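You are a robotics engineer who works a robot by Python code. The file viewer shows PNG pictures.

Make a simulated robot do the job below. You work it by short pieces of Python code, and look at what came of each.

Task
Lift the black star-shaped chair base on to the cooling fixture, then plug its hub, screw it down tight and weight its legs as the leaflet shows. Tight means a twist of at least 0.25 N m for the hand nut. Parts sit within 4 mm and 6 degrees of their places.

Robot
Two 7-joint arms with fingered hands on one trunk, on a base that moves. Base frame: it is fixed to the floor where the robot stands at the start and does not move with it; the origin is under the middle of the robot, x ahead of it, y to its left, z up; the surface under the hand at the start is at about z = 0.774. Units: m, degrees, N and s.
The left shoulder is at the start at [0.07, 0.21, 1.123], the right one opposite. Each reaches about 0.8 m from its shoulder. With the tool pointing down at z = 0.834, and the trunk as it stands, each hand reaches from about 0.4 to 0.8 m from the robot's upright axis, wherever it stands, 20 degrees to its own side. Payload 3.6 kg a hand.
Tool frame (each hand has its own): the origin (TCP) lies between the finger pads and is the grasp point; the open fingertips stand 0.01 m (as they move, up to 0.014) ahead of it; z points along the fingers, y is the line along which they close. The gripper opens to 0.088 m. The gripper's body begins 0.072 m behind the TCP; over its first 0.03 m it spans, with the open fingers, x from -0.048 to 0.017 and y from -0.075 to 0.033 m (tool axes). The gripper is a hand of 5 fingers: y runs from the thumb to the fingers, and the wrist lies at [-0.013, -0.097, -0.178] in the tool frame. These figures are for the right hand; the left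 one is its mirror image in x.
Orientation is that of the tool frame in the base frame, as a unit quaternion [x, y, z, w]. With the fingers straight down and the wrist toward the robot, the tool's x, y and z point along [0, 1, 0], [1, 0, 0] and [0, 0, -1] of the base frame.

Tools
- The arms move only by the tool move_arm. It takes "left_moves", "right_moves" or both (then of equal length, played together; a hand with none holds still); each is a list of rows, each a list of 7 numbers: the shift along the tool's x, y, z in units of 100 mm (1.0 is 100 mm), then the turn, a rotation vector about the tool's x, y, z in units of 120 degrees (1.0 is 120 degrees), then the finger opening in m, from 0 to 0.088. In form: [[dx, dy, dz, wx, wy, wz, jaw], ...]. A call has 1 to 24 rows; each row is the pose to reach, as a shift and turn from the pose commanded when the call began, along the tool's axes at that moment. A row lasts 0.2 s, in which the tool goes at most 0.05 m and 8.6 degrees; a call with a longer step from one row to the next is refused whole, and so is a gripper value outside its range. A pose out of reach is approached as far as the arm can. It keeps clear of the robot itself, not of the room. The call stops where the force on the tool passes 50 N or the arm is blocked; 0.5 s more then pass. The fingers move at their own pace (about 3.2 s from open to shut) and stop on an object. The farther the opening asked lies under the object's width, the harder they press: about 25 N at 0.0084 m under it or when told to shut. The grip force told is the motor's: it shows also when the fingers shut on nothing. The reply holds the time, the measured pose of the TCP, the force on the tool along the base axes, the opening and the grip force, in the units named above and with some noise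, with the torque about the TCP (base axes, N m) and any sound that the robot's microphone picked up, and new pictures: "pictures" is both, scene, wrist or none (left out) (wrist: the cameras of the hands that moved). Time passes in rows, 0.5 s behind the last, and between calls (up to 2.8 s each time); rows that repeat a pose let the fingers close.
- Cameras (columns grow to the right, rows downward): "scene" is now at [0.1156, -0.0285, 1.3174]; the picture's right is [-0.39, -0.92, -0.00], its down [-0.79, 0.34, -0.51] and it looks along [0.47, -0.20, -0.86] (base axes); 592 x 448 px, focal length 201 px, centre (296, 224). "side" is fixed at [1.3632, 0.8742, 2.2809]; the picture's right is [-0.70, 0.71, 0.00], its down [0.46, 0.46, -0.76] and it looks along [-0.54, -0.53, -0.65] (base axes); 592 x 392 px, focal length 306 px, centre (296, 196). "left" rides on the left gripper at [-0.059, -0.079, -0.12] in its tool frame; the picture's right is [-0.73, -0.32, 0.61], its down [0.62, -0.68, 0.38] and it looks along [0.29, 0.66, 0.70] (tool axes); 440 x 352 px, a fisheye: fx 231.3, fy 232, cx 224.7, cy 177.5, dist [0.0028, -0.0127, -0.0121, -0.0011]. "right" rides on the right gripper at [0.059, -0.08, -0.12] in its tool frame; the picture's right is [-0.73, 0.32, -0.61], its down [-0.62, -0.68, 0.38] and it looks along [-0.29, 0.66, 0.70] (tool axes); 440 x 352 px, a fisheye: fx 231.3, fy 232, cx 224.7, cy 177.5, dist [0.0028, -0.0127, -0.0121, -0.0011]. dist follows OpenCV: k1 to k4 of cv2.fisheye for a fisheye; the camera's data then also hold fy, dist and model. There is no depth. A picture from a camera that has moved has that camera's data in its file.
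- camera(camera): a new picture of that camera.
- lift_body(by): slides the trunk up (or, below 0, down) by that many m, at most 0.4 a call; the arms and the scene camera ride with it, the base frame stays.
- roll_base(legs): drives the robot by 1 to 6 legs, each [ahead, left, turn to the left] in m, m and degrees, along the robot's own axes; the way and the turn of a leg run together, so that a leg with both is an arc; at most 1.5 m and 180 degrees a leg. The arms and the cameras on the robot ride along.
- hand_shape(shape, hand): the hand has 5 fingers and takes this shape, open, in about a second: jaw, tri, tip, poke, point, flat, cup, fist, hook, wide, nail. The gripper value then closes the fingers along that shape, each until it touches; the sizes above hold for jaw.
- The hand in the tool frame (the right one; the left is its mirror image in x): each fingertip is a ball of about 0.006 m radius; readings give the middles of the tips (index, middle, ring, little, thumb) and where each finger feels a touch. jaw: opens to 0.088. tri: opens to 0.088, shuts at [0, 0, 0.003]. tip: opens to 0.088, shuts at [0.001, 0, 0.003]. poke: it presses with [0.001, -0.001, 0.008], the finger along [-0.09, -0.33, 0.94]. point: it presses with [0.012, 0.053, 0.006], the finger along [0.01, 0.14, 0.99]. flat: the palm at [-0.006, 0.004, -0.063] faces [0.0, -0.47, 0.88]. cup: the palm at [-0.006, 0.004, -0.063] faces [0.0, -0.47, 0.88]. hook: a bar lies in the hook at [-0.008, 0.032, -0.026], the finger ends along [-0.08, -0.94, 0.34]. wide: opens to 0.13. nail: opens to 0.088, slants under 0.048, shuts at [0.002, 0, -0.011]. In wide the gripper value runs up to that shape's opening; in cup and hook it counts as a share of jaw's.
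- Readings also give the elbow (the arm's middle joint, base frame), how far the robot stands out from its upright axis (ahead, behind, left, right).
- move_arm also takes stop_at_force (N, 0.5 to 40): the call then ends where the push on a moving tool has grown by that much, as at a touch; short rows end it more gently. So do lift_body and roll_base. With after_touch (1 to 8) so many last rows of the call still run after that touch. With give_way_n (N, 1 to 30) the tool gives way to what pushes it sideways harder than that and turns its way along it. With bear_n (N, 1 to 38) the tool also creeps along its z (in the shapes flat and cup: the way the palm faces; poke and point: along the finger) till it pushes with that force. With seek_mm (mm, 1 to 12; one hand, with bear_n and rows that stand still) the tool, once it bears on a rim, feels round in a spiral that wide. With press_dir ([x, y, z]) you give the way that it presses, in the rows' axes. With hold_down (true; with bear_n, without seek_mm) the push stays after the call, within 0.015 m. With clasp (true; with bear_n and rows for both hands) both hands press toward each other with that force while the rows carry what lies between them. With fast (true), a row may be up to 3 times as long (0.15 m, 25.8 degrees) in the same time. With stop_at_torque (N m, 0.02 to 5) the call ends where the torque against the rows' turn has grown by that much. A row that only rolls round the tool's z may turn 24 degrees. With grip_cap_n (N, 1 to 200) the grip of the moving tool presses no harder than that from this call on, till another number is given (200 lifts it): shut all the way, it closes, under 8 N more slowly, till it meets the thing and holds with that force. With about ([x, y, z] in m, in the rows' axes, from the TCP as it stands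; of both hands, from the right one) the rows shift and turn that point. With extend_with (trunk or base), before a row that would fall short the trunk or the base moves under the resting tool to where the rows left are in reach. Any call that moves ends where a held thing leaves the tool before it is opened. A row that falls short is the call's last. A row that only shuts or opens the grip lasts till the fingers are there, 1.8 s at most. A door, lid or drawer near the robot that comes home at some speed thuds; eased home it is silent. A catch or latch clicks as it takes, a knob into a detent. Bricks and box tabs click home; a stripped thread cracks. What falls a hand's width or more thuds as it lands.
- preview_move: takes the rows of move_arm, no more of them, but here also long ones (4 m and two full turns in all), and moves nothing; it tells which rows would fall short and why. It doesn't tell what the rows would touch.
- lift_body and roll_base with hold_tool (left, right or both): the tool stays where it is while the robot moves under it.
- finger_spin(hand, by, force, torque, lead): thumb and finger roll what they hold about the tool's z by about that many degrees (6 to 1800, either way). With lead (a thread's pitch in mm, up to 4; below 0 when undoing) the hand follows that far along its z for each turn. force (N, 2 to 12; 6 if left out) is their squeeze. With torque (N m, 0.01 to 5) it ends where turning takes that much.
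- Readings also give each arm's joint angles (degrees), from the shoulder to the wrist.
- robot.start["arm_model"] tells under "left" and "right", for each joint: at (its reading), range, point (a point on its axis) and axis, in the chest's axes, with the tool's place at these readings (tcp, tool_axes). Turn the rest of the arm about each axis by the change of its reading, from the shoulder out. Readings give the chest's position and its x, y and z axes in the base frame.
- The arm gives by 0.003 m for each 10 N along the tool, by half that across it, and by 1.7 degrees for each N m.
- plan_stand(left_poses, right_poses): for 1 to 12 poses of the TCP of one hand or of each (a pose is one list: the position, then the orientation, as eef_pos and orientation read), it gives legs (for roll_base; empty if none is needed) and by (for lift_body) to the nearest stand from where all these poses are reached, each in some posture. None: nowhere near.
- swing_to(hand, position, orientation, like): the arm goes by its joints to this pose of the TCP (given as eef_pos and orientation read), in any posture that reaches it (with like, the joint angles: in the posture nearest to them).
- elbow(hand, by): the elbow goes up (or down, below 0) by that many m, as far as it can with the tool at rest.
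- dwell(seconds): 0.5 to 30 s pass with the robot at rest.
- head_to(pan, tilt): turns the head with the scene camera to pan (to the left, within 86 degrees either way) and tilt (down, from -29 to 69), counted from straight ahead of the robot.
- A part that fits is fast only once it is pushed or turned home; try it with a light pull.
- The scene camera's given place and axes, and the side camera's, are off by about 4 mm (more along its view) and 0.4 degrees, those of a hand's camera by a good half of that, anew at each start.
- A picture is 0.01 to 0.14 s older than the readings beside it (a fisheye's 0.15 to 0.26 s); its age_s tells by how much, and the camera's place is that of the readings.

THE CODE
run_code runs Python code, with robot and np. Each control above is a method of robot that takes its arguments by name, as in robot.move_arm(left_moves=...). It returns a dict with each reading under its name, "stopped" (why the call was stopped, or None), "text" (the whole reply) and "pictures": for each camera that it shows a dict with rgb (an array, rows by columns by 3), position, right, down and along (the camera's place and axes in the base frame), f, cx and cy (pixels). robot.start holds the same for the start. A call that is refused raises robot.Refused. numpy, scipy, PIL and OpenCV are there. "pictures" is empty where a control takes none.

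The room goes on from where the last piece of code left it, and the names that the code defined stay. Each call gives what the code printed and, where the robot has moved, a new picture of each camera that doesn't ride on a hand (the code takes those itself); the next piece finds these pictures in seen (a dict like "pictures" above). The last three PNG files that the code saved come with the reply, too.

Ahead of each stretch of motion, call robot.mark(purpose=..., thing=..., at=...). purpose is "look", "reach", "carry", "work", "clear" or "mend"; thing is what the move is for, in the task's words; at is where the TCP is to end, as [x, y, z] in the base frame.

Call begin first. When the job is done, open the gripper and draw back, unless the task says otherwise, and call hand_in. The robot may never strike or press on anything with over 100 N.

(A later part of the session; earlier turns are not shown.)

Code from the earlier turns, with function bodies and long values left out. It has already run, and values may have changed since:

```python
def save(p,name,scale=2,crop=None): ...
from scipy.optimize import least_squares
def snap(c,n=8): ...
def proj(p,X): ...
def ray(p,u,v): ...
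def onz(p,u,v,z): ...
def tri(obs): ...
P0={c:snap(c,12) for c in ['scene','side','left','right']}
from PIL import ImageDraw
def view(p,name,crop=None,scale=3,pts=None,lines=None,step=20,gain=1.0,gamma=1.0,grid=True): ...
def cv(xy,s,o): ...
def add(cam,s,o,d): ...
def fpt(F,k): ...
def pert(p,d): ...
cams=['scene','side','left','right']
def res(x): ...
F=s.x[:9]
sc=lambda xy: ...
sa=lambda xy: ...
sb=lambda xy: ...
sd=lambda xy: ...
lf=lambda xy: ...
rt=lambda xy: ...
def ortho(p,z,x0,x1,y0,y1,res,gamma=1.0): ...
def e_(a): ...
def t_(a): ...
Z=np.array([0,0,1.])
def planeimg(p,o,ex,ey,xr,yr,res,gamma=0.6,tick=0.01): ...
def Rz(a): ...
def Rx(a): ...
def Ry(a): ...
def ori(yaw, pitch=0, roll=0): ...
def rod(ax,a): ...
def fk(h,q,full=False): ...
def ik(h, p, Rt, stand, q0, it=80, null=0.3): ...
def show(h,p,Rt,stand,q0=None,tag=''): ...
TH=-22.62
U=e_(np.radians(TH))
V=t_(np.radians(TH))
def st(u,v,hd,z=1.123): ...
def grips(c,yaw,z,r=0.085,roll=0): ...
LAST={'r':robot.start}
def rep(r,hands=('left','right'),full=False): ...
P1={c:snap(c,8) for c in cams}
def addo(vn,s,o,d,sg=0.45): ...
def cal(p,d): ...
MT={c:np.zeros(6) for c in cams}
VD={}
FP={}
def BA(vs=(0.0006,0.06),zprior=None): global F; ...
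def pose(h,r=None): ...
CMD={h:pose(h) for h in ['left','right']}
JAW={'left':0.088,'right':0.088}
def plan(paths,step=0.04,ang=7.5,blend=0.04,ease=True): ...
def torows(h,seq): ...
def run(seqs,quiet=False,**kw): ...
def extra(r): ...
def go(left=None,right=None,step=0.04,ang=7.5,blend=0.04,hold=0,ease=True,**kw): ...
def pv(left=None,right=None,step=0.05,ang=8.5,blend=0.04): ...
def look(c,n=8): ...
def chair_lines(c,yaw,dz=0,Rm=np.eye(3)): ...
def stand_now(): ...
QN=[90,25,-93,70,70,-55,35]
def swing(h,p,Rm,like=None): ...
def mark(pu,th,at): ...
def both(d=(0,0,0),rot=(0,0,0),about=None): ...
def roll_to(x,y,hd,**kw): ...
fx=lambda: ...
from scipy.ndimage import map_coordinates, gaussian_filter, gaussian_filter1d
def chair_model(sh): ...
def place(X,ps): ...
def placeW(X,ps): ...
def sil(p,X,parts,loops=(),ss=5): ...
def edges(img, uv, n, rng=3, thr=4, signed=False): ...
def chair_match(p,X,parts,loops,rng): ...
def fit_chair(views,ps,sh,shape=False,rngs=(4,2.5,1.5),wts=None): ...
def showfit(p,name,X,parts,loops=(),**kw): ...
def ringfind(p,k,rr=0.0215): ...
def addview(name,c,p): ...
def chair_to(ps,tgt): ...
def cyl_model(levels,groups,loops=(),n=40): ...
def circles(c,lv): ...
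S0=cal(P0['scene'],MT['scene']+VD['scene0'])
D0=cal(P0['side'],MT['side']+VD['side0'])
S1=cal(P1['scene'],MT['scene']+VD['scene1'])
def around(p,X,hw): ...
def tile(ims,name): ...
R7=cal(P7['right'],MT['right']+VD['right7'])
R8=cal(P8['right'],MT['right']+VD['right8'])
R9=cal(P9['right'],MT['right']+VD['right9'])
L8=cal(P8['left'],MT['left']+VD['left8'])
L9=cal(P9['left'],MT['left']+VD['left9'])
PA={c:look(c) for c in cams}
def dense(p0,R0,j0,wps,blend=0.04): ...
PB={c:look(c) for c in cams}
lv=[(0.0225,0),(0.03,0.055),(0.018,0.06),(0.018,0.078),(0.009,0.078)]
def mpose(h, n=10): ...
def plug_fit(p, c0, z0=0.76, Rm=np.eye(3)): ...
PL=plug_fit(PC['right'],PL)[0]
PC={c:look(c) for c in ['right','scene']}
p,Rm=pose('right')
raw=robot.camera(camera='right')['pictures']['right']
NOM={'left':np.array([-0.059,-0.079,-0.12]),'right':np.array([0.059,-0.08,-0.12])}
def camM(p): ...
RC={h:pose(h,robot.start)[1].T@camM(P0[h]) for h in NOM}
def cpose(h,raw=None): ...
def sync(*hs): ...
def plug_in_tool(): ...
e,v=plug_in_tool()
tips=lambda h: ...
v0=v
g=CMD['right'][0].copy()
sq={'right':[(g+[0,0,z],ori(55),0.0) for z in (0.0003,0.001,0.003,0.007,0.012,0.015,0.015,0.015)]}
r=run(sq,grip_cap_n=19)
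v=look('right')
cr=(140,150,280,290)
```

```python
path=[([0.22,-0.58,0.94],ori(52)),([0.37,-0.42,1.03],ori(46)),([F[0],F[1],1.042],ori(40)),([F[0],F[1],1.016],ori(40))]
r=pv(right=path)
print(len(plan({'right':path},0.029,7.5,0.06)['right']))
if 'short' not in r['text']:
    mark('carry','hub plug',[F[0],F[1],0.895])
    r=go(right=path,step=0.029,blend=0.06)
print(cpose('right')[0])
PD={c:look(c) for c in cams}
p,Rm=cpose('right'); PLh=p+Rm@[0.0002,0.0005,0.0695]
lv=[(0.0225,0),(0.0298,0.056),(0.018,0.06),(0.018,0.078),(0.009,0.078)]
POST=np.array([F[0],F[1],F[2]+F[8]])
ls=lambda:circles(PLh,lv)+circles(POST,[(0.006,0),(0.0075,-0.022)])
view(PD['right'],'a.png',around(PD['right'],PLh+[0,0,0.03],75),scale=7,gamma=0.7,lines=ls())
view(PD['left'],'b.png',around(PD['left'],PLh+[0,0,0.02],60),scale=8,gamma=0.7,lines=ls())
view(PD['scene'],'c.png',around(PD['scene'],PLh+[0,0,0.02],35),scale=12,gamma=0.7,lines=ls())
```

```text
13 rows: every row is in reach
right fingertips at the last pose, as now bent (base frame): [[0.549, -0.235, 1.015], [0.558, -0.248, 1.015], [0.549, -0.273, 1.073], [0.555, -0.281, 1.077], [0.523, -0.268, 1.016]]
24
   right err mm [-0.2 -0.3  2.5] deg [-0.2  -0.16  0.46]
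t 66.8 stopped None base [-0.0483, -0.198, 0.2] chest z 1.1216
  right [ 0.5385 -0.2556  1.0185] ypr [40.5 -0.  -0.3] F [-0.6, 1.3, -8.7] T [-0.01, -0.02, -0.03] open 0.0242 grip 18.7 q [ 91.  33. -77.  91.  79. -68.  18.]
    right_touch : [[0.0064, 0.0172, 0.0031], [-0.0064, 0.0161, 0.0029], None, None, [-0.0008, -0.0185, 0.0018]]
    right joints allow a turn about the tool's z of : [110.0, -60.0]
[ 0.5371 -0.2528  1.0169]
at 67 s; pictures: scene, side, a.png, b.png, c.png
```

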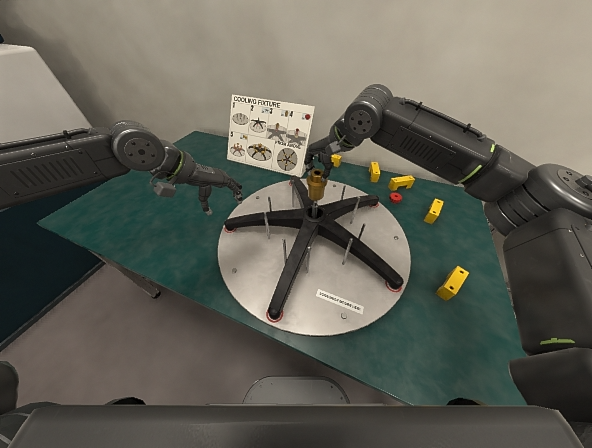

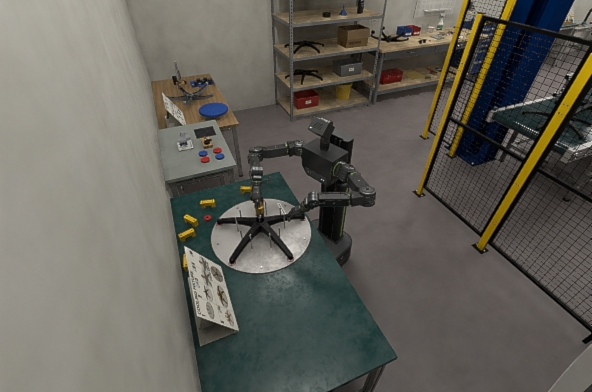

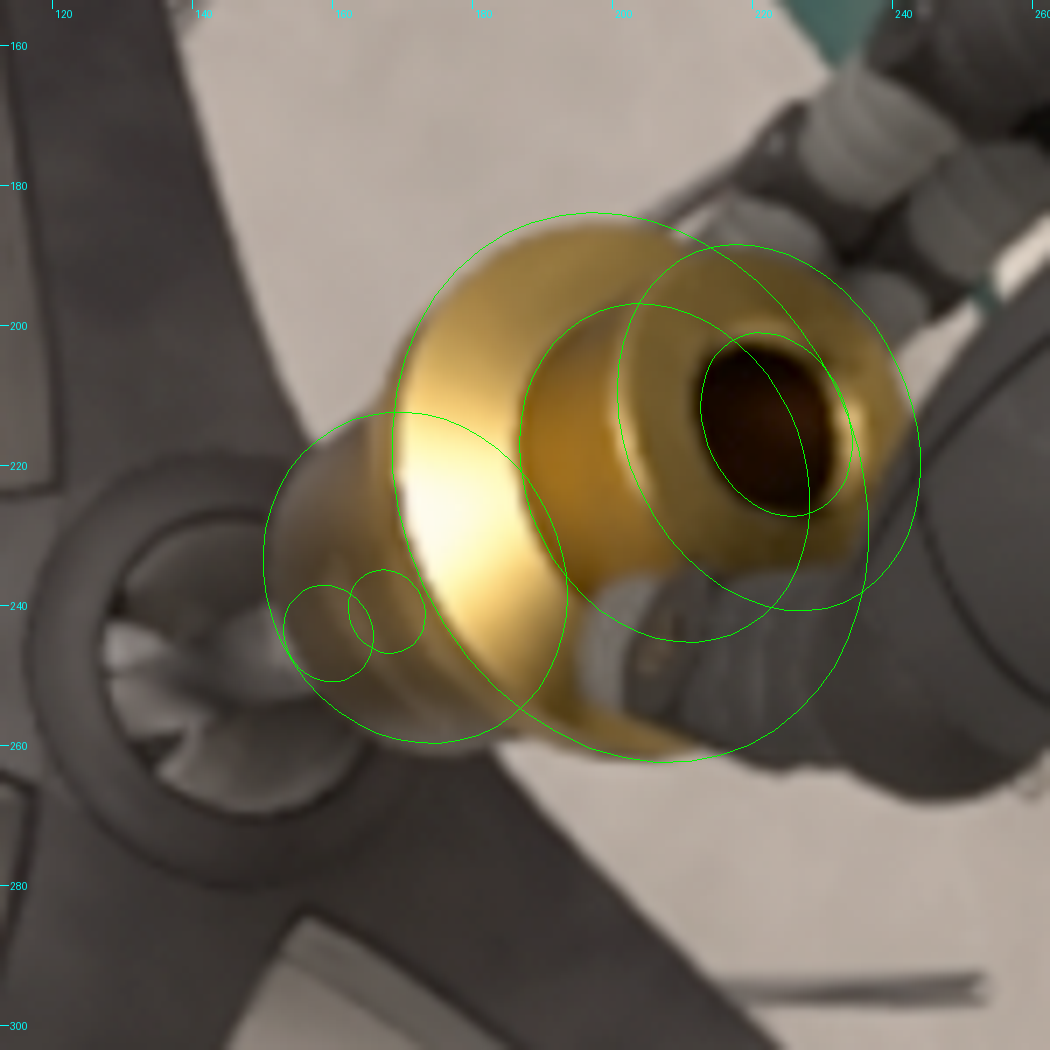

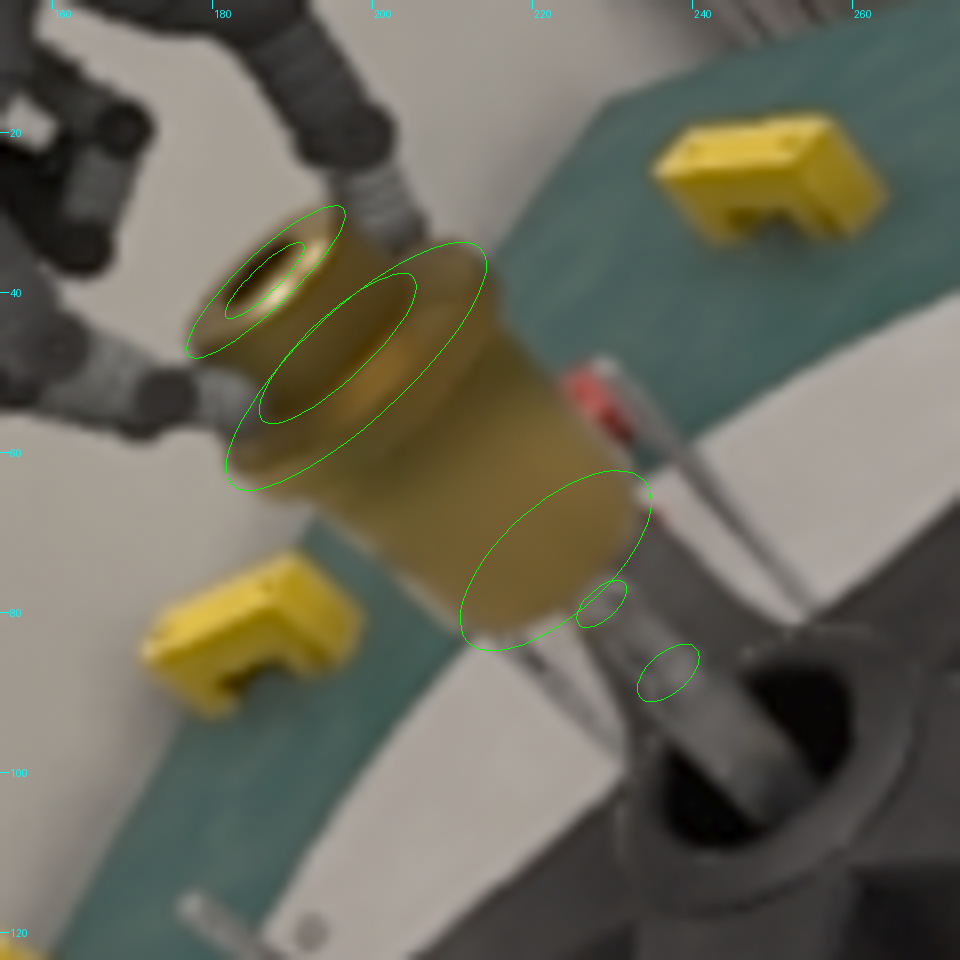

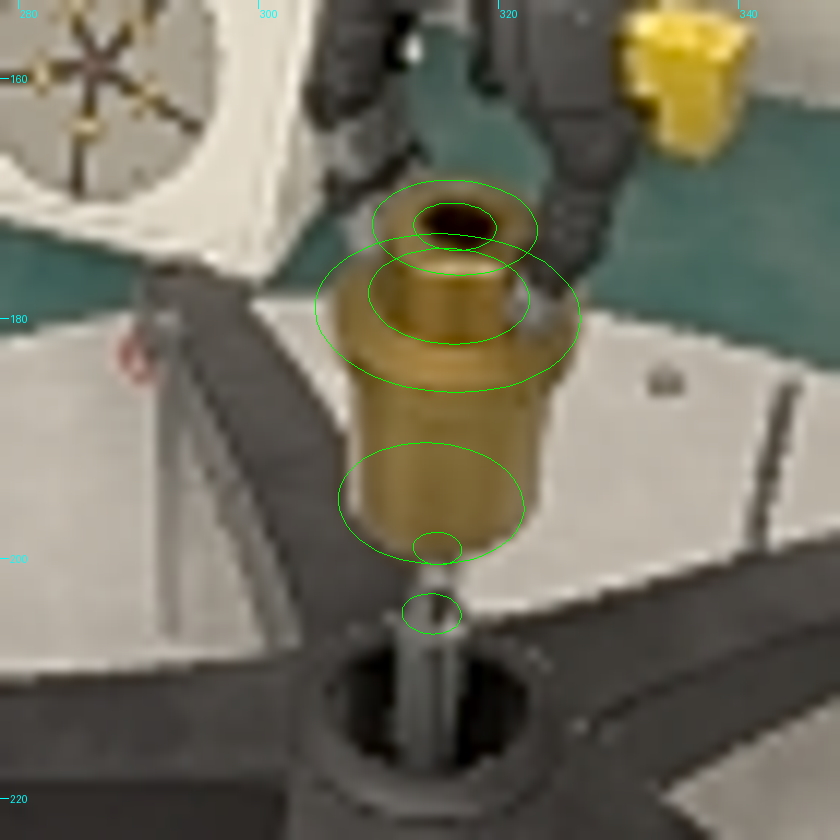

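```python
def axisview(p,c,zr,hw=0.04,res=0.0002,gamma=0.6):
    d=np.r_[c[:2]-p['position'][:2],0]; d/=np.linalg.norm(d); ex=np.cross(d,Z)
    im=planeimg(p,np.r_[c[:2],0],ex,Z,(-hw,hw),zr,res,gamma=gamma,tick=0.01); dr=ImageDraw.Draw(im); dr.line([(hw/res,0),(hw/res,im.height)],fill=(0,255,0)); print('right of picture =',ex.round(2))
    return im
print(PLh)
tile([axisview(PD[c],POST,(0.85,1.05)) for c in ('scene','left','right','side')],'a.png')
```

```text
[ 0.5374 -0.2525  0.9474]
right of picture = [-0.12 -0.99  0.  ]
right of picture = [-0.82 -0.57  0.  ]
right of picture = [ 0.06 -1.    0.  ]
right of picture = [-0.81  0.59  0.  ]
at 67 s; pictures: a.png
```

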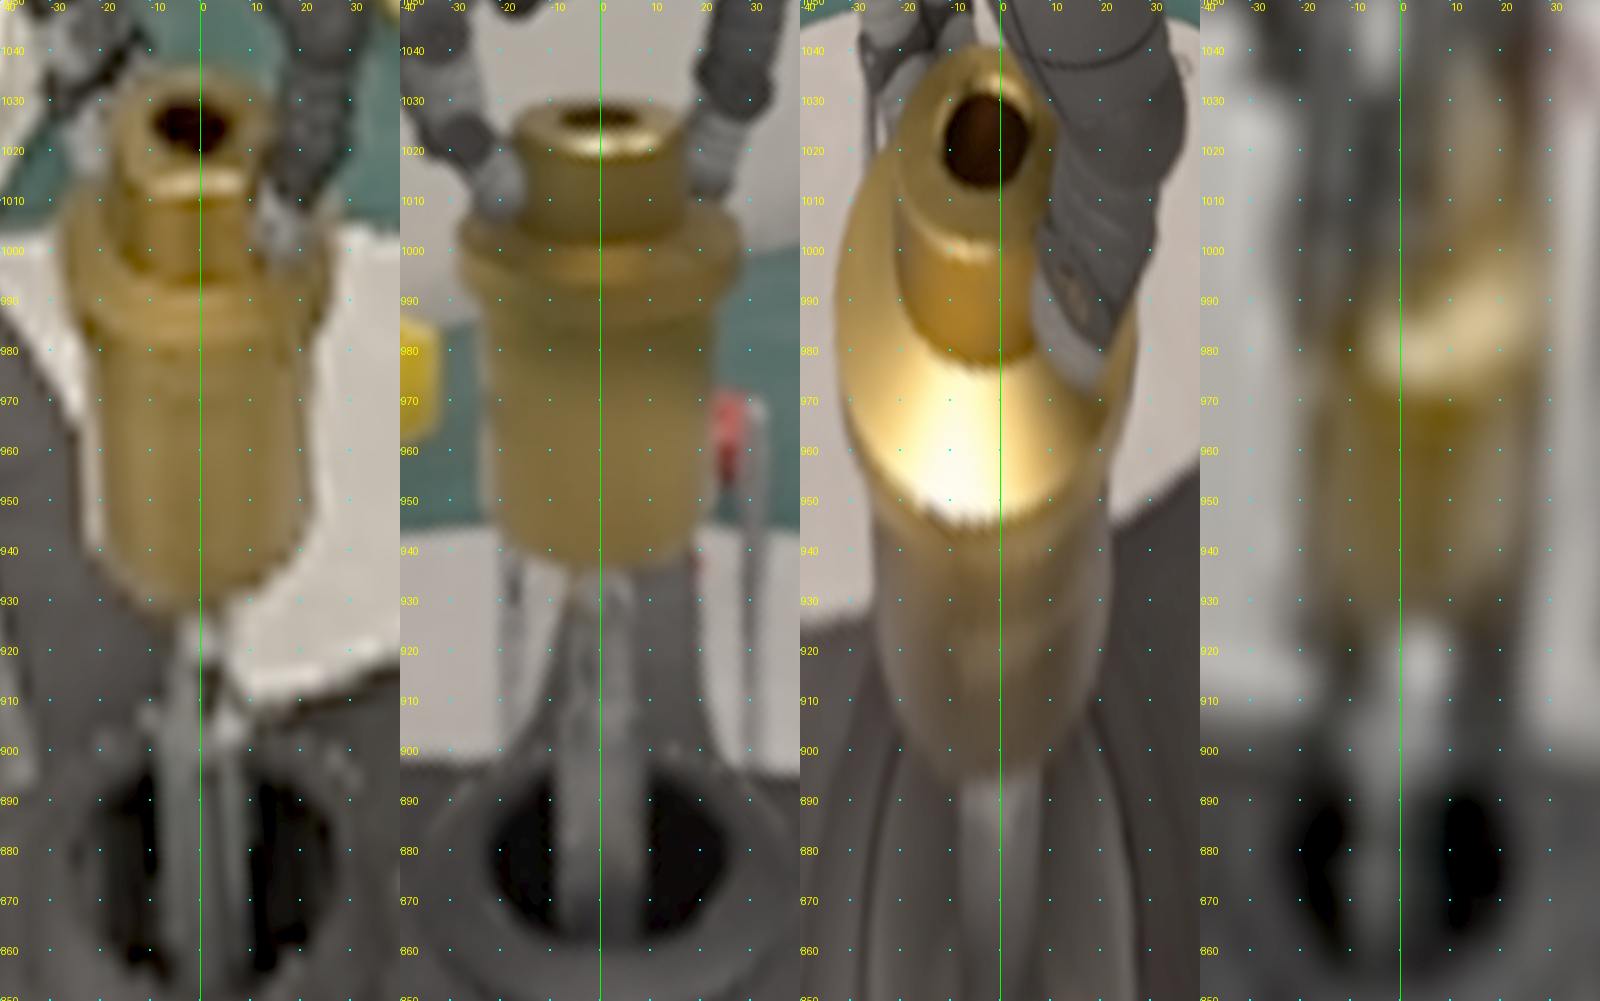

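```python
sync('right'); p0,R0=CMD['right']
path=[(p0+[0.0008,-0.0013,-0.01],R0),(np.r_[p0[:2]+[0.0015,-0.0023],0.94],R0),(np.r_[p0[:2]+[0.0015,-0.0023],0.888],R0)]
mark('carry','hub plug',[F[0],F[1],0.8945])
r=go(right=path,step=0.006,blend=0.003,stop_at_force=7)
print(cpose('right')[0])
PD={c:look(c) for c in cams}
tile([axisview(PD[c],POST,(0.83,1.0)) for c in ('scene','left','right')],'a.png')
```

```text
t 72.8 stopped stopped in row 24 (right hand): the force on the tool changed by as much as was asked; the commanded pose now lies on the row's line, as far along as the tool got base [-0.0483, -0.198, 0.2] chest z 1.1205
  right [ 0.5396 -0.2567  0.8975] ypr [40.5 -0.  -0.3] F [-0.8, -1.0, -4.0] T [0.02, 0.01, -0.04] open 0.0238 grip 19.0 q [ 79.  34. -82.  92.  69. -56.  20.]
    right_touch : [[0.006, 0.0175, 0.0031], [-0.0062, 0.0158, 0.0031], None, None, [-0.0015, -0.0186, 0.0021]]
    right joints allow a turn about the tool's z of : [120.0, -70.0]
    stopped in row 24 (right hand) : the force on the tool changed by as much as was asked; the commanded pose now lies on the row's line, as far along as the tool got
[ 0.5391 -0.254   0.8969]
right of picture = [-0.12 -0.99  0.  ]
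right of picture = [-0.82 -0.57  0.  ]
right of picture = [ 0.07 -1.    0.  ]
at 73 s; pictures: scene, side, a.png
```

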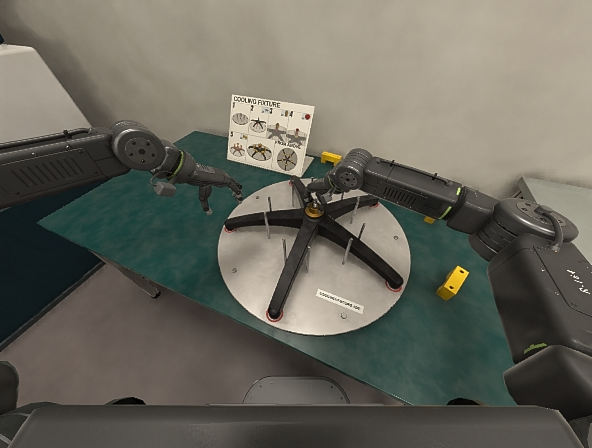

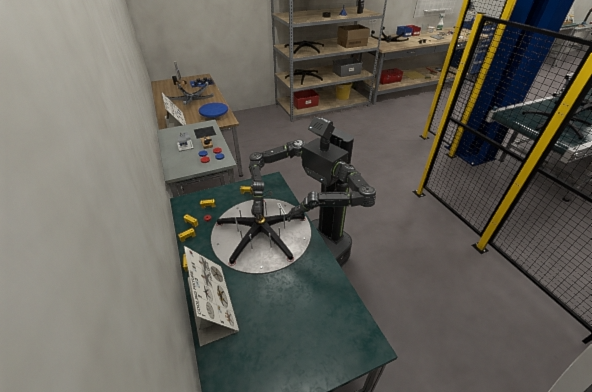

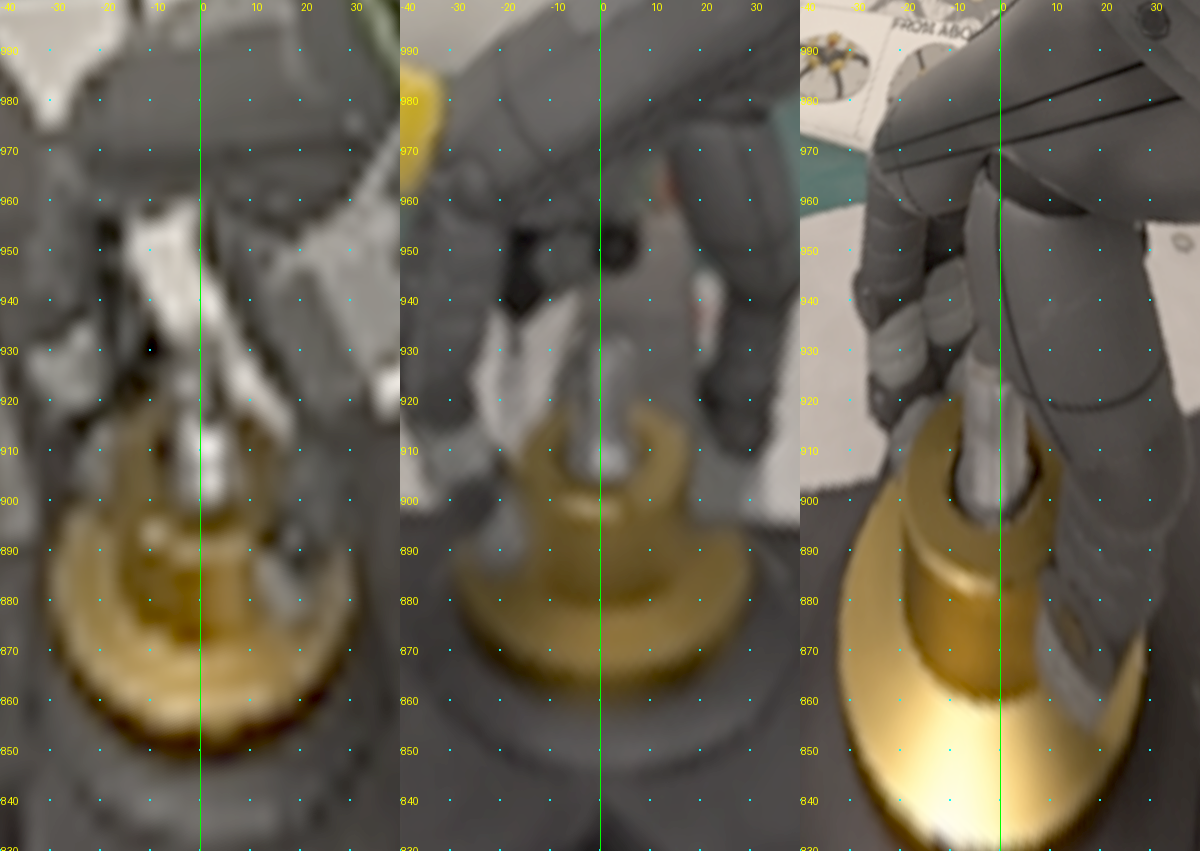

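```python
p0,R0=CMD['right']
mark('clear','hub plug',p0+[0,0,0.08])
JAW['right']=0.05
sq=plan({'right':[(p0+[0,0,0.05],R0,0.05),(p0+[0.03,-0.07,0.08],ori(30),0.06)]},step=0.025,blend=0.02)
sq['right']=[(p0,R0,0.05)]+sq['right']
r=run(sq)
PE={c:look(c) for c in cams}
tile([axisview(PE[c],POST,(0.83,0.96)) for c in ('scene','left','right')],'a.png')
view(PE['right'],'b.png',None,2.5,gamma=0.7,pts=fx())
tile([axisview(p,POST,(0.89,0.94),hw=0.015,res=0.00005,gamma=1) for p in (L9,R9)],'c.png')
```

```text
right err mm [ 0.5 -3.3  1.6] deg [ 0.  0. -0.]
t 76.0 stopped None base [-0.0483, -0.198, 0.2] chest z 1.1205
  right [ 0.5696 -0.3273  0.9785] ypr [30. -0.  0.] F [-0.5, -0.1, -0.4] T [-0.01, -0.06, -0.03] open 0.0596 grip 0.1 q [ 87.  40. -79.  88.  75. -64.  20.]
    right joints allow a turn about the tool's z of : [100.0, -60.0]
right of picture = [-0.12 -0.99  0.  ]
right of picture = [-0.82 -0.57  0.  ]
right of picture = [ 0.65 -0.76  0.  ]
right of picture = [-0.41 -0.91  0.  ]
right of picture = [ 0.76 -0.65  0.  ]
at 76 s; pictures: scene, side, a.png, b.png, c.png
```

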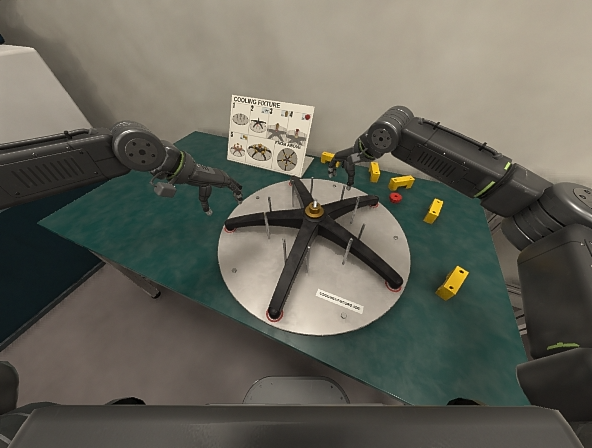

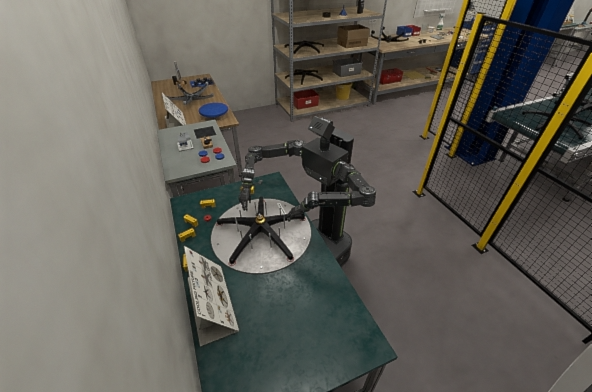

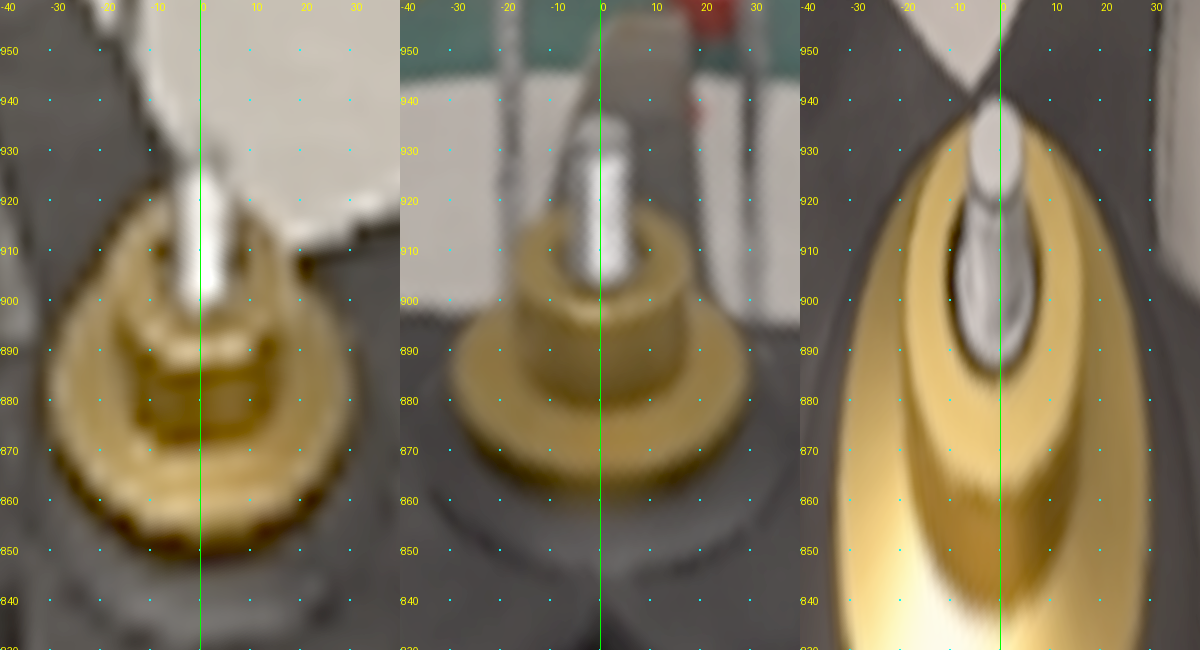

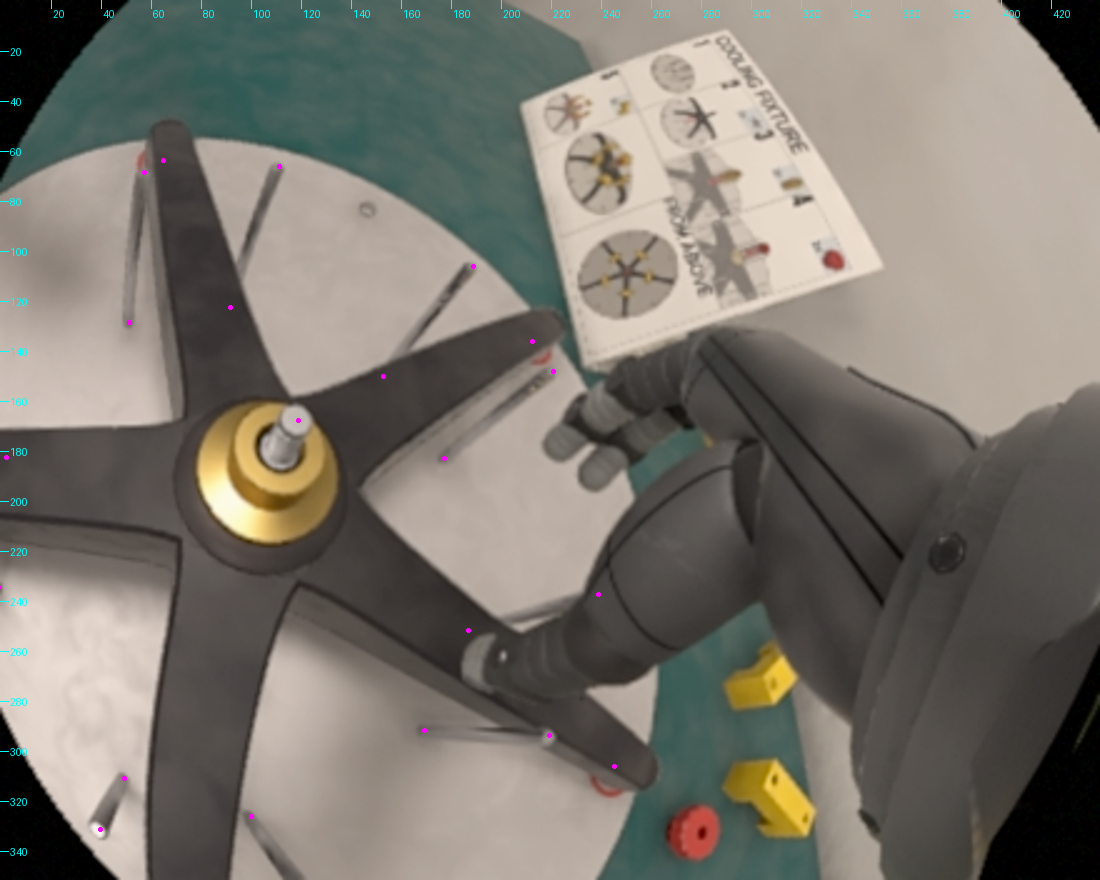

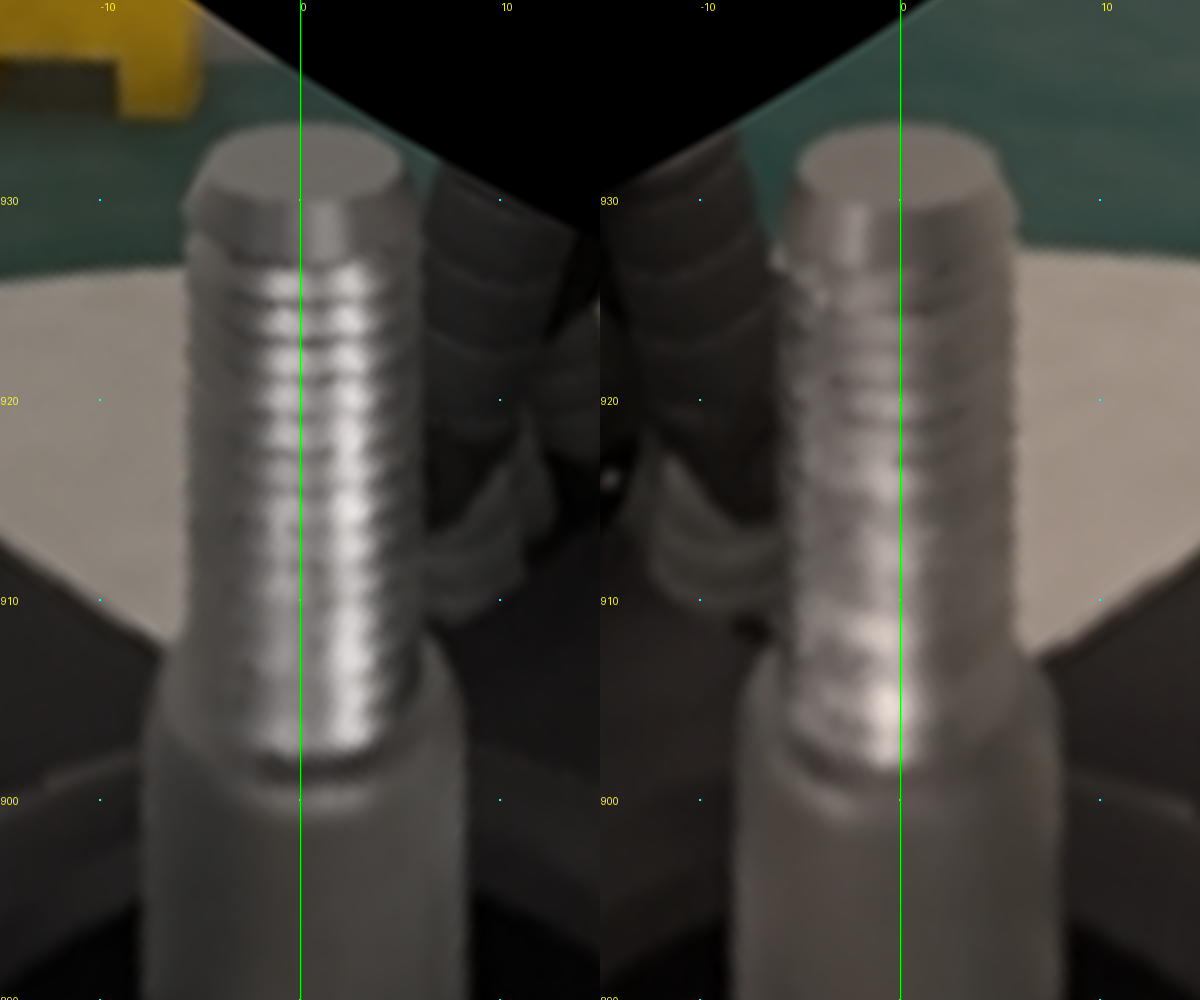

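```python
def box_pts(x0,x1,y0,y1,z0,z1,d=0.003):
    out=[]
    for i,(a,b,n) in enumerate(((x0,x1,d[0]),(y0,y1,d[1]),(z0,z1,d[2]))):
        oth=[q for j,q in enumerate(((x0,x1),(y0,y1),(z0,z1))) if j!=i]
        for s in oth[0]:
            for t in oth[1]:
                q=np.zeros((n,3)); q[:,i]=np.linspace(a,b,n); q[:,[j for j in range(3) if j!=i]]=[s,t]; out.append(q)
    return np.concatenate(out)
WS0=np.array([0.048,0.016,0.045,0.024,0.024])  # half length, half width, height, arch half span, bridge thickness ; origin = top centre, x = long axis
def w_model(s):
    l,w,h,a,b=s
    bs=[box_pts(-l,l,-w,w,-b,0,(33,11,8)),box_pts(-l,-a,-w,w,-h,-b,(9,11,8)),box_pts(a,l,-w,w,-h,-b,(9,11,8))]
    o=np.cumsum([0]+[len(q) for q in bs]); return np.concatenate(bs),[np.arange(o[i],o[i+1]) for i in range(3)],[]
def yel(p): a=p['rgb'].astype(float); y=(a[...,0]+a[...,1])/2-a[...,2]; return y
def redm(p): a=p['rgb'].astype(float); return a[...,0]-(a[...,1]+a[...,2])/2
def fit_objs(items,model,sh,feat,free=(0,1,3),shape=False,rngs=(3,2,1.5),thr=6,prior=None,ins_min=35,verbose=True):
    # items: list of (pose, views)
    pss=[np.array(ps,float) for ps,_ in items]; sh=np.array(sh,float); sh0=sh.copy(); free=list(free); nf=len(free); ps00=[q.copy() for q in pss]
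    for rng in rngs:
        X,parts,loops=model(sh); Ms=[]
        for i,(_,vs) in enumerate(items):
            for p in vs:
                ix,uv,n=sil(p,placeW(X,pss[i]),parts,loops)
                if len(ix)==0: continue
                ok,tg,ins=edges(feat(p),uv,n,rng,thr,True); ok&=ins[:,0]>ins_min
                if 'mask' in p: ok&=map_coordinates(p['mask'].astype(float),tg.T[::-1],order=0)<0.5
                Ms.append((i,p,ix[ok],tg[ok],n[ok]))
        def un(x):
            o=[]
            for i,q in enumerate(pss): q=q.copy(); q[free]=x[nf*i:nf*i+nf]; o.append(q)
            return o,(x[nf*len(pss):] if shape else sh)
        def rs(x,det=False):
            q,s_=un(x); Xm=model(s_)[0] if shape else X
            o=[p.get('w',1)*((proj(p,placeW(Xm[ix],q[i]))-tg)*n).sum(1) for i,p,ix,tg,n in Ms if len(ix)]
            if det: return [(len(e),round(float(np.median(np.abs(e))),2)) for e in o]
            if shape: o.append((s_-sh0)/0.003*0.3)
            if prior is not None: o+=[((a-b)/prior*0.5)[free] for a,b in zip(q,ps00)]
            return np.concatenate(o)
        x0=np.concatenate([q[free] for q in pss]+([sh] if shape else [])); xs=np.concatenate([np.array([.001]*3+[.5]*3)[free]]*len(pss)+([[.001]*len(sh)] if shape else []))
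        s=least_squares(rs,x0,loss='cauchy',f_scale=0.35,x_scale=xs); pss,sh=un(s.x)
    if verbose: print(rs(s.x,True))
    return pss,sh
L0=cal(P0['left'],MT['left']+VD['left0']); R0v=cal(P0['right'],MT['right']+VD['right0']); R1=cal(P1['right'],MT['right']+VD['right1'])
WI={1:[1.019,-0.374,0.805,57.7,0,0],2:[0.905,-0.566,0.805,-7.8,0,0],3:[0.817,-0.662,0.805,-77.2,0,0],4:[0.641,-0.728,0.805,-33.2,0,0],5:[0.345,-0.645,0.805,-48.6,0,0]}
vs={1:[S0,L0,R0v,PA['left'],L8],2:[S0,S1,D0,L0,PE['scene'],PE['left'],PE['right']],3:[S0,S1,D0,R1,R7,PE['scene'],PE['left'],PE['right']],4:[S0,D0,PE['scene'],PE['left']],5:[S0,D0,PE['scene'],R0v]}
pss,WS=fit_objs([(WI[k],vs[k]) for k in WI],w_model,WS0,yel,free=(0,1,2,3),shape=True)
WP=dict(zip(WI,pss)); print(WS); [print(k,WP[k],round(WP[k][:3]@U,3),round(WP[k][:3]@V,3)) for k in WP]
def n_model(s): return cyl_model(None,[((s[0],0),(s[0],-s[1]),4),((s[2],-s[1]),(s[2],-s[3]),3)])
(NP,),NS=fit_objs([([0.7235,-0.6085,0.787,0,0,0],[S0,S1,D0,R1,R7,R8,R9,PE['right'],PA['right'],PE['scene']])],n_model,[0.023,0.013,0.014,0.027],redm,free=(0,1,2),shape=True,ins_min=20); print(NP,NS)
Xw,pw,_=w_model(WS)
tile([showfit(p,None,placeW(Xw,WP[k]),pw,crop=around(p,WP[k][:3]-[0,0,0.02],hw),scale=200/hw,gamma=0.7) for k,p,hw in ((1,PA['left'],28),(3,PE['right'],24),(5,PE['scene'],22),(4,PE['scene'],18))],'a.png')
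Xn,pn,_=n_model(NS)
tile([showfit(p,None,placeW(Xn,NP),pn,crop=around(p,NP[:3]-[0,0,0.012],hw),scale=200/hw,gamma=0.7) for p,hw in ((PE['right'],16),(R9,18),(S0,10),(PE['scene'],10))],'b.png')
```

```text
[(162, 0.21), (210, 0.17), (147, 0.17), (143, 0.2), (126, 0.31), (146, 0.16), (144, 0.19), (166, 0.14), (115, 0.16), (147, 0.18), (142, 0.47), (100, 0.26), (142, 0.12), (130, 0.21), (146, 0.21), (121, 0.23), (143, 0.32), (145, 0.16), (136, 0.34), (141, 0.44), (145, 0.13), (164, 0.14), (156, 0.16), (141, 0.31), (136, 0.19), (161, 0.19), (146, 0.24), (83, 0.36)]
[0.0473 0.0147 0.0448 0.0243 0.0279]
1 [ 1.0156 -0.3739  0.8082 59.4583  0.      0.    ] 1.081 0.045
2 [ 0.9039 -0.567   0.8061 -8.227   0.      0.    ] 1.052 -0.176
3 [  0.8167  -0.664    0.8069 -77.4519   0.       0.    ] 1.009 -0.299
4 [  0.6402  -0.7287   0.8069 -36.8362   0.       0.    ] 0.871 -0.426
5 [  0.344   -0.6465   0.8069 -48.6179   0.       0.    ] 0.566 -0.464
[(71, 0.26), (70, 0.25), (79, 0.15), (69, 0.23), (63, 0.17), (40, 0.28), (40, 0.46), (64, 0.46), (48, 0.35), (71, 0.19)]
[ 0.7221 -0.6089  0.7876  0.      0.      0.    ] [0.0228 0.012  0.015  0.0235]
at 76 s; pictures: a.png, b.png
```

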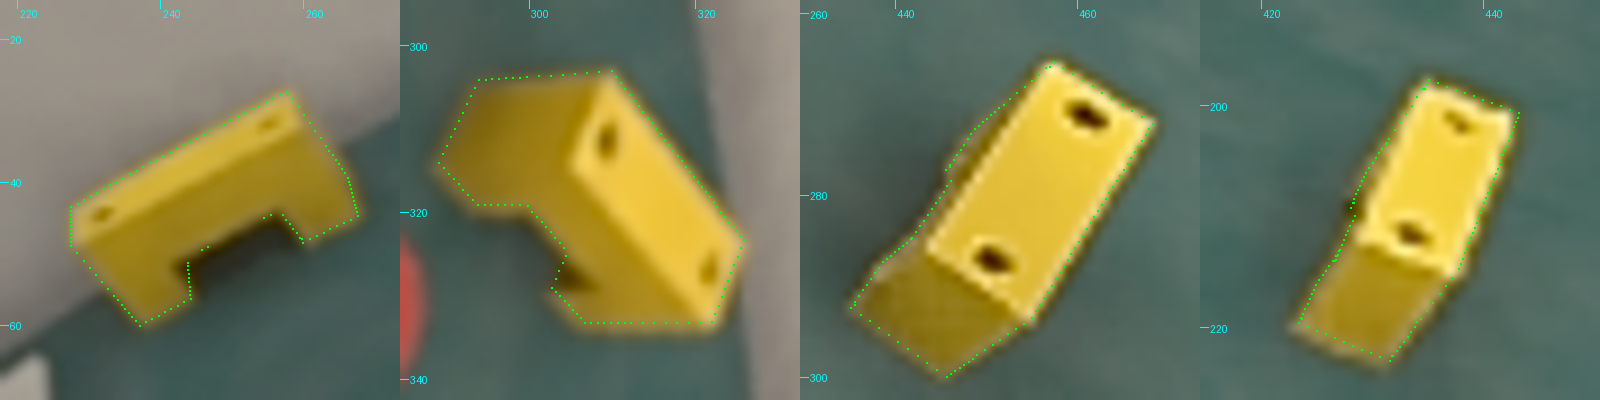

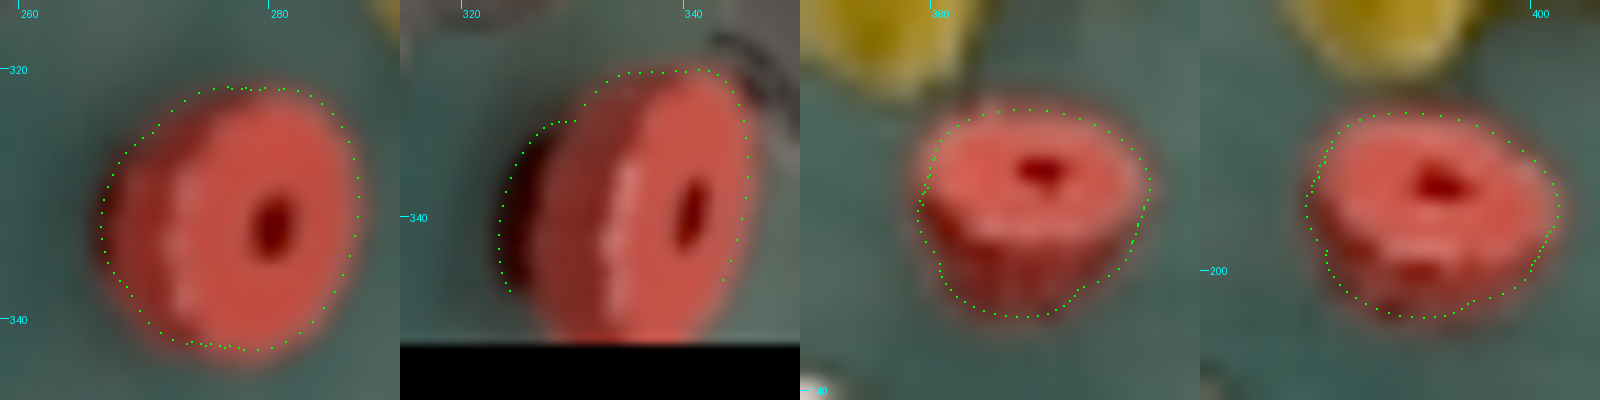

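```python
def slot(k): 
    a=F[3]+k*2*np.pi/5; return np.r_[F[:2],0]+F[5]*e_(a),np.degrees(a)
def wrap(a): return (a+180)%360-180
def score(h,p,Rm,stand):
    q,e,mg,el=ik(h,p,Rm,stand,QN,it=50)
    return ('%3.0f/%3.0f'%(mg,q[3]) if e<0.002 else '  x%3.0f '%(e*1000))
stands=[st(0.12,-0.15,TH),st(0.16,-0.1,TH),st(0.22,-0.1,TH),st(0.24,-0.1,TH,1.07),st(0.24,-0.2,TH,1.07),st(0.24,0.05,TH,1.07),st(0.1,-0.03,TH),st(0.0,-0.03,TH),st(0.05,0.1,TH)]
print(' '*26,' '.join('%5.2f,%5.2f'%(np.array([s[0],s[1],0])@U,np.array([s[0],s[1],0])@V) for s in stands))
def line(tag,h,p,yaw,roll=0): print('%-12s %-5s %5.0f r%3d'%(tag,h,wrap(yaw-TH),roll),'     '.join(score(h,p,ori(yaw,0,roll),s) for s in stands))
for y in (0,20): line('nut','right',NP[:3],TH+y)
for y in (0,30,60,90,120): line('post','right',POST+[0,0,0.02],TH+y)
for k in WP:
    for h in ('left','right'):
        for y in (WP[k][3]+90,WP[k][3]-90):
            yt=wrap(y-TH)*(1 if h=='right' else -1)
            if -80<yt<125 and not(h=='left' and k>2): line('W%d'%k,h,WP[k][:3]-[0,0,0.008],y)
for k in range(5):
    p,a=slot(k)
    for h in ('left','right'):
        for y in (a,a+180):
            yt=wrap(y-TH)*(1 if h=='right' else -1)
            if -50<yt<125:
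                for z in (0.87,0.98): line('slot%d %.2f'%(k,z),h,p+[0,0,z],y)
```

```text
0.12,-0.15  0.16,-0.10  0.22,-0.10  0.24,-0.10  0.24,-0.20  0.24, 0.05  0.10,-0.03 -0.00,-0.03  0.05, 0.10
nut          right     0 r  0   x 54       26/ 28      32/ 64      26/ 77      22/ 72      34/ 70       x 83        x214        x177 
nut          right    20 r  0   x 65        x  4       39/ 60      34/ 73      31/ 71      36/ 63       x 94        x219        x169 
post         right     0 r  0  14/ 96      15/113      15/122      15/124       6/103       x 19       15/112      16/ 88      15/112
post         right    30 r  0  21/101      20/117      17/127      15/129      18/111       x 24       21/113      24/ 87      24/108
post         right    60 r  0  27/ 97      27/113      19/125      17/127      26/111       4/140      27/106      26/ 78      25/ 98
post         right    90 r  0  25/ 85      26/102      28/116      25/119      28/103      14/130      22/ 93      14/ 59      14/ 83
post         right   120 r  0  11/ 68      15/ 88      20/103      18/107      19/ 90      13/119       9/ 78       x 79        x  6 
W1           left     -8 r  0   x280        x234        x160        x114        x115        x141        x309        x416        x383 
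W1           right    -8 r  0   x340        x281        x221        x196        x290        x132        x322        x427        x353 
W2           left    -76 r  0   x292        x265        x211        x176        x150        x241        x357        x455        x461 
W2           right   104 r  0   x309        x262        x205        x168        x190        x163        x322        x420        x381 
W2           right   -76 r  0   x266        x214        x159        x126        x157        x110        x260        x360        x304 
W3           right    35 r  0   x206        x152        x 84        x 44        x 39        x 74        x227        x339        x293 
W4           right    76 r  0   x103        x 72        x 22        1/ 25      13/ 49       x 66        x151        x246        x242 
W5           right    64 r  0  37/102      37/103      30/114      23/121       9/135      15/ 90      22/ 77       9/ 41       x 45 
slot0 0.87   left     -0 r  0   x 97        x103        x152        x227        x421        x  7        7/137      11/120      10/107
slot0 0.98   left     -0 r  0   x115        x123        x190        x149        x268       11/133       5/139      15/122      14/108
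slot0 0.87   right    -0 r  0   4/116       5/130       x 14        x  4        x 82        x241        8/136      11/120       2/142
slot0 0.98   right    -0 r  0  11/118      12/132       8/136      10/134       2/112       x156        6/138      15/121       0/144
slot1 0.87   left   -108 r  0  23/ 99      26/104      28/116      22/122      12/132      19/ 96      23/ 78      11/ 35       x186 
slot1 0.98   left   -108 r  0  18/101      22/105      25/118      24/120      14/130      19/ 94      18/ 80       5/ 38       x184 
slot1 0.87   right    72 r  0  27/117      15/129       3/141       x 28        5/139       1/143      29/115      26/ 89      23/ 96
slot1 0.98   right    72 r  0  25/119      14/130       1/143       0/144       8/136       4/140      23/117      19/ 91      14/ 97
slot2 0.87   left    -36 r  0  29/ 87      27/ 94      23/109      22/115      22/122      22/ 92      29/ 66       x 33        x 94 
slot2 0.98   left    -36 r  0  25/ 88      24/ 95      23/110      22/112      21/120      22/ 90      24/ 68       x 25        x126 
slot2 0.87   right   -36 r  0   6/ 66       8/ 87       8/102      10/107       6/ 89       6/124       9/ 80      11/ 32      12/ 72
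slot2 0.98   right   -36 r  0   5/ 68       8/ 89       9/103       9/105       5/ 86       5/121       8/ 81       7/ 36      10/ 74
slot3 0.87   left     36 r  0   9/ 94       7/103       5/117       6/123       2/127      10/106       9/ 80      11/ 34       5/ 27
slot3 0.98   left     36 r  0   8/ 96       7/104       6/119       6/121       1/124       8/104       8/ 82       7/ 37       1/ 32
slot3 0.87   right    36 r  0   5/ 41      22/ 71      22/ 87      22/ 93       6/ 69      22/115      29/ 65       x 35       31/ 63
slot3 0.98   right    36 r  0   6/ 44      22/ 73      22/ 89      22/ 91       6/ 67      22/113      24/ 67       x 27       25/ 65
slot4 0.87   left    -72 r  0  28/113      19/125       7/137       1/143      13/131       x 24       29/115      26/ 89      31/100
slot4 0.98   left    -72 r  0  15/114      17/127       5/139       4/140       9/129       0/144      22/117      19/ 90      25/101
slot4 0.87   right   108 r  0   5/ 53      19/ 79      20/ 92      20/ 97       1/ 71      21/123      23/ 77      10/ 33      18/ 80
slot4 0.98   right   108 r  0   6/ 55      19/ 80      20/ 93      20/ 95       0/ 69      23/120      18/ 79       5/ 37      13/ 82
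at 76 s; pictures: none, as the robot has not moved
```

```python
def robot_box(sn,x0,x1,y0,y1,z0,z1):
    T=lambda q:np.array(q)@Rz(sn[2]).T+[sn[0],sn[1],0]; out=[]
    seg=lambda a,b:T(np.linspace(a,b,12))
    for z in (z0,z1):
        c=[(x0,y0,z),(x1,y0,z),(x1,y1,z),(x0,y1,z)]; out+=[seg(c[i],c[(i+1)%4]) for i in range(4)]
    out+=[seg((x,y,z0),(x,y,z1)) for x in (x0,x1) for y in (y0,y1)]
    return out
rb=lambda sn:robot_box(sn,-0.19,-0.04,-0.085,0.085,0.25,1.2)+robot_box(sn,-0.05,0.125,-0.14,0.14,1.05,1.19)
sn=stand_now()
view(PE['side'],'a.png',(280,110,380,280),7,gamma=0.5,lines=rb(sn))
view(D0,'b.png',(300,125,400,295),7,gamma=0.5,lines=rb((0.001,0.002,0)))
view(PB['right'],'c.png',(0,0,160,300),4,gamma=0.5,lines=rb(sn)[:12])
```

```text
at 76 s; pictures: a.png, b.png, c.png
```

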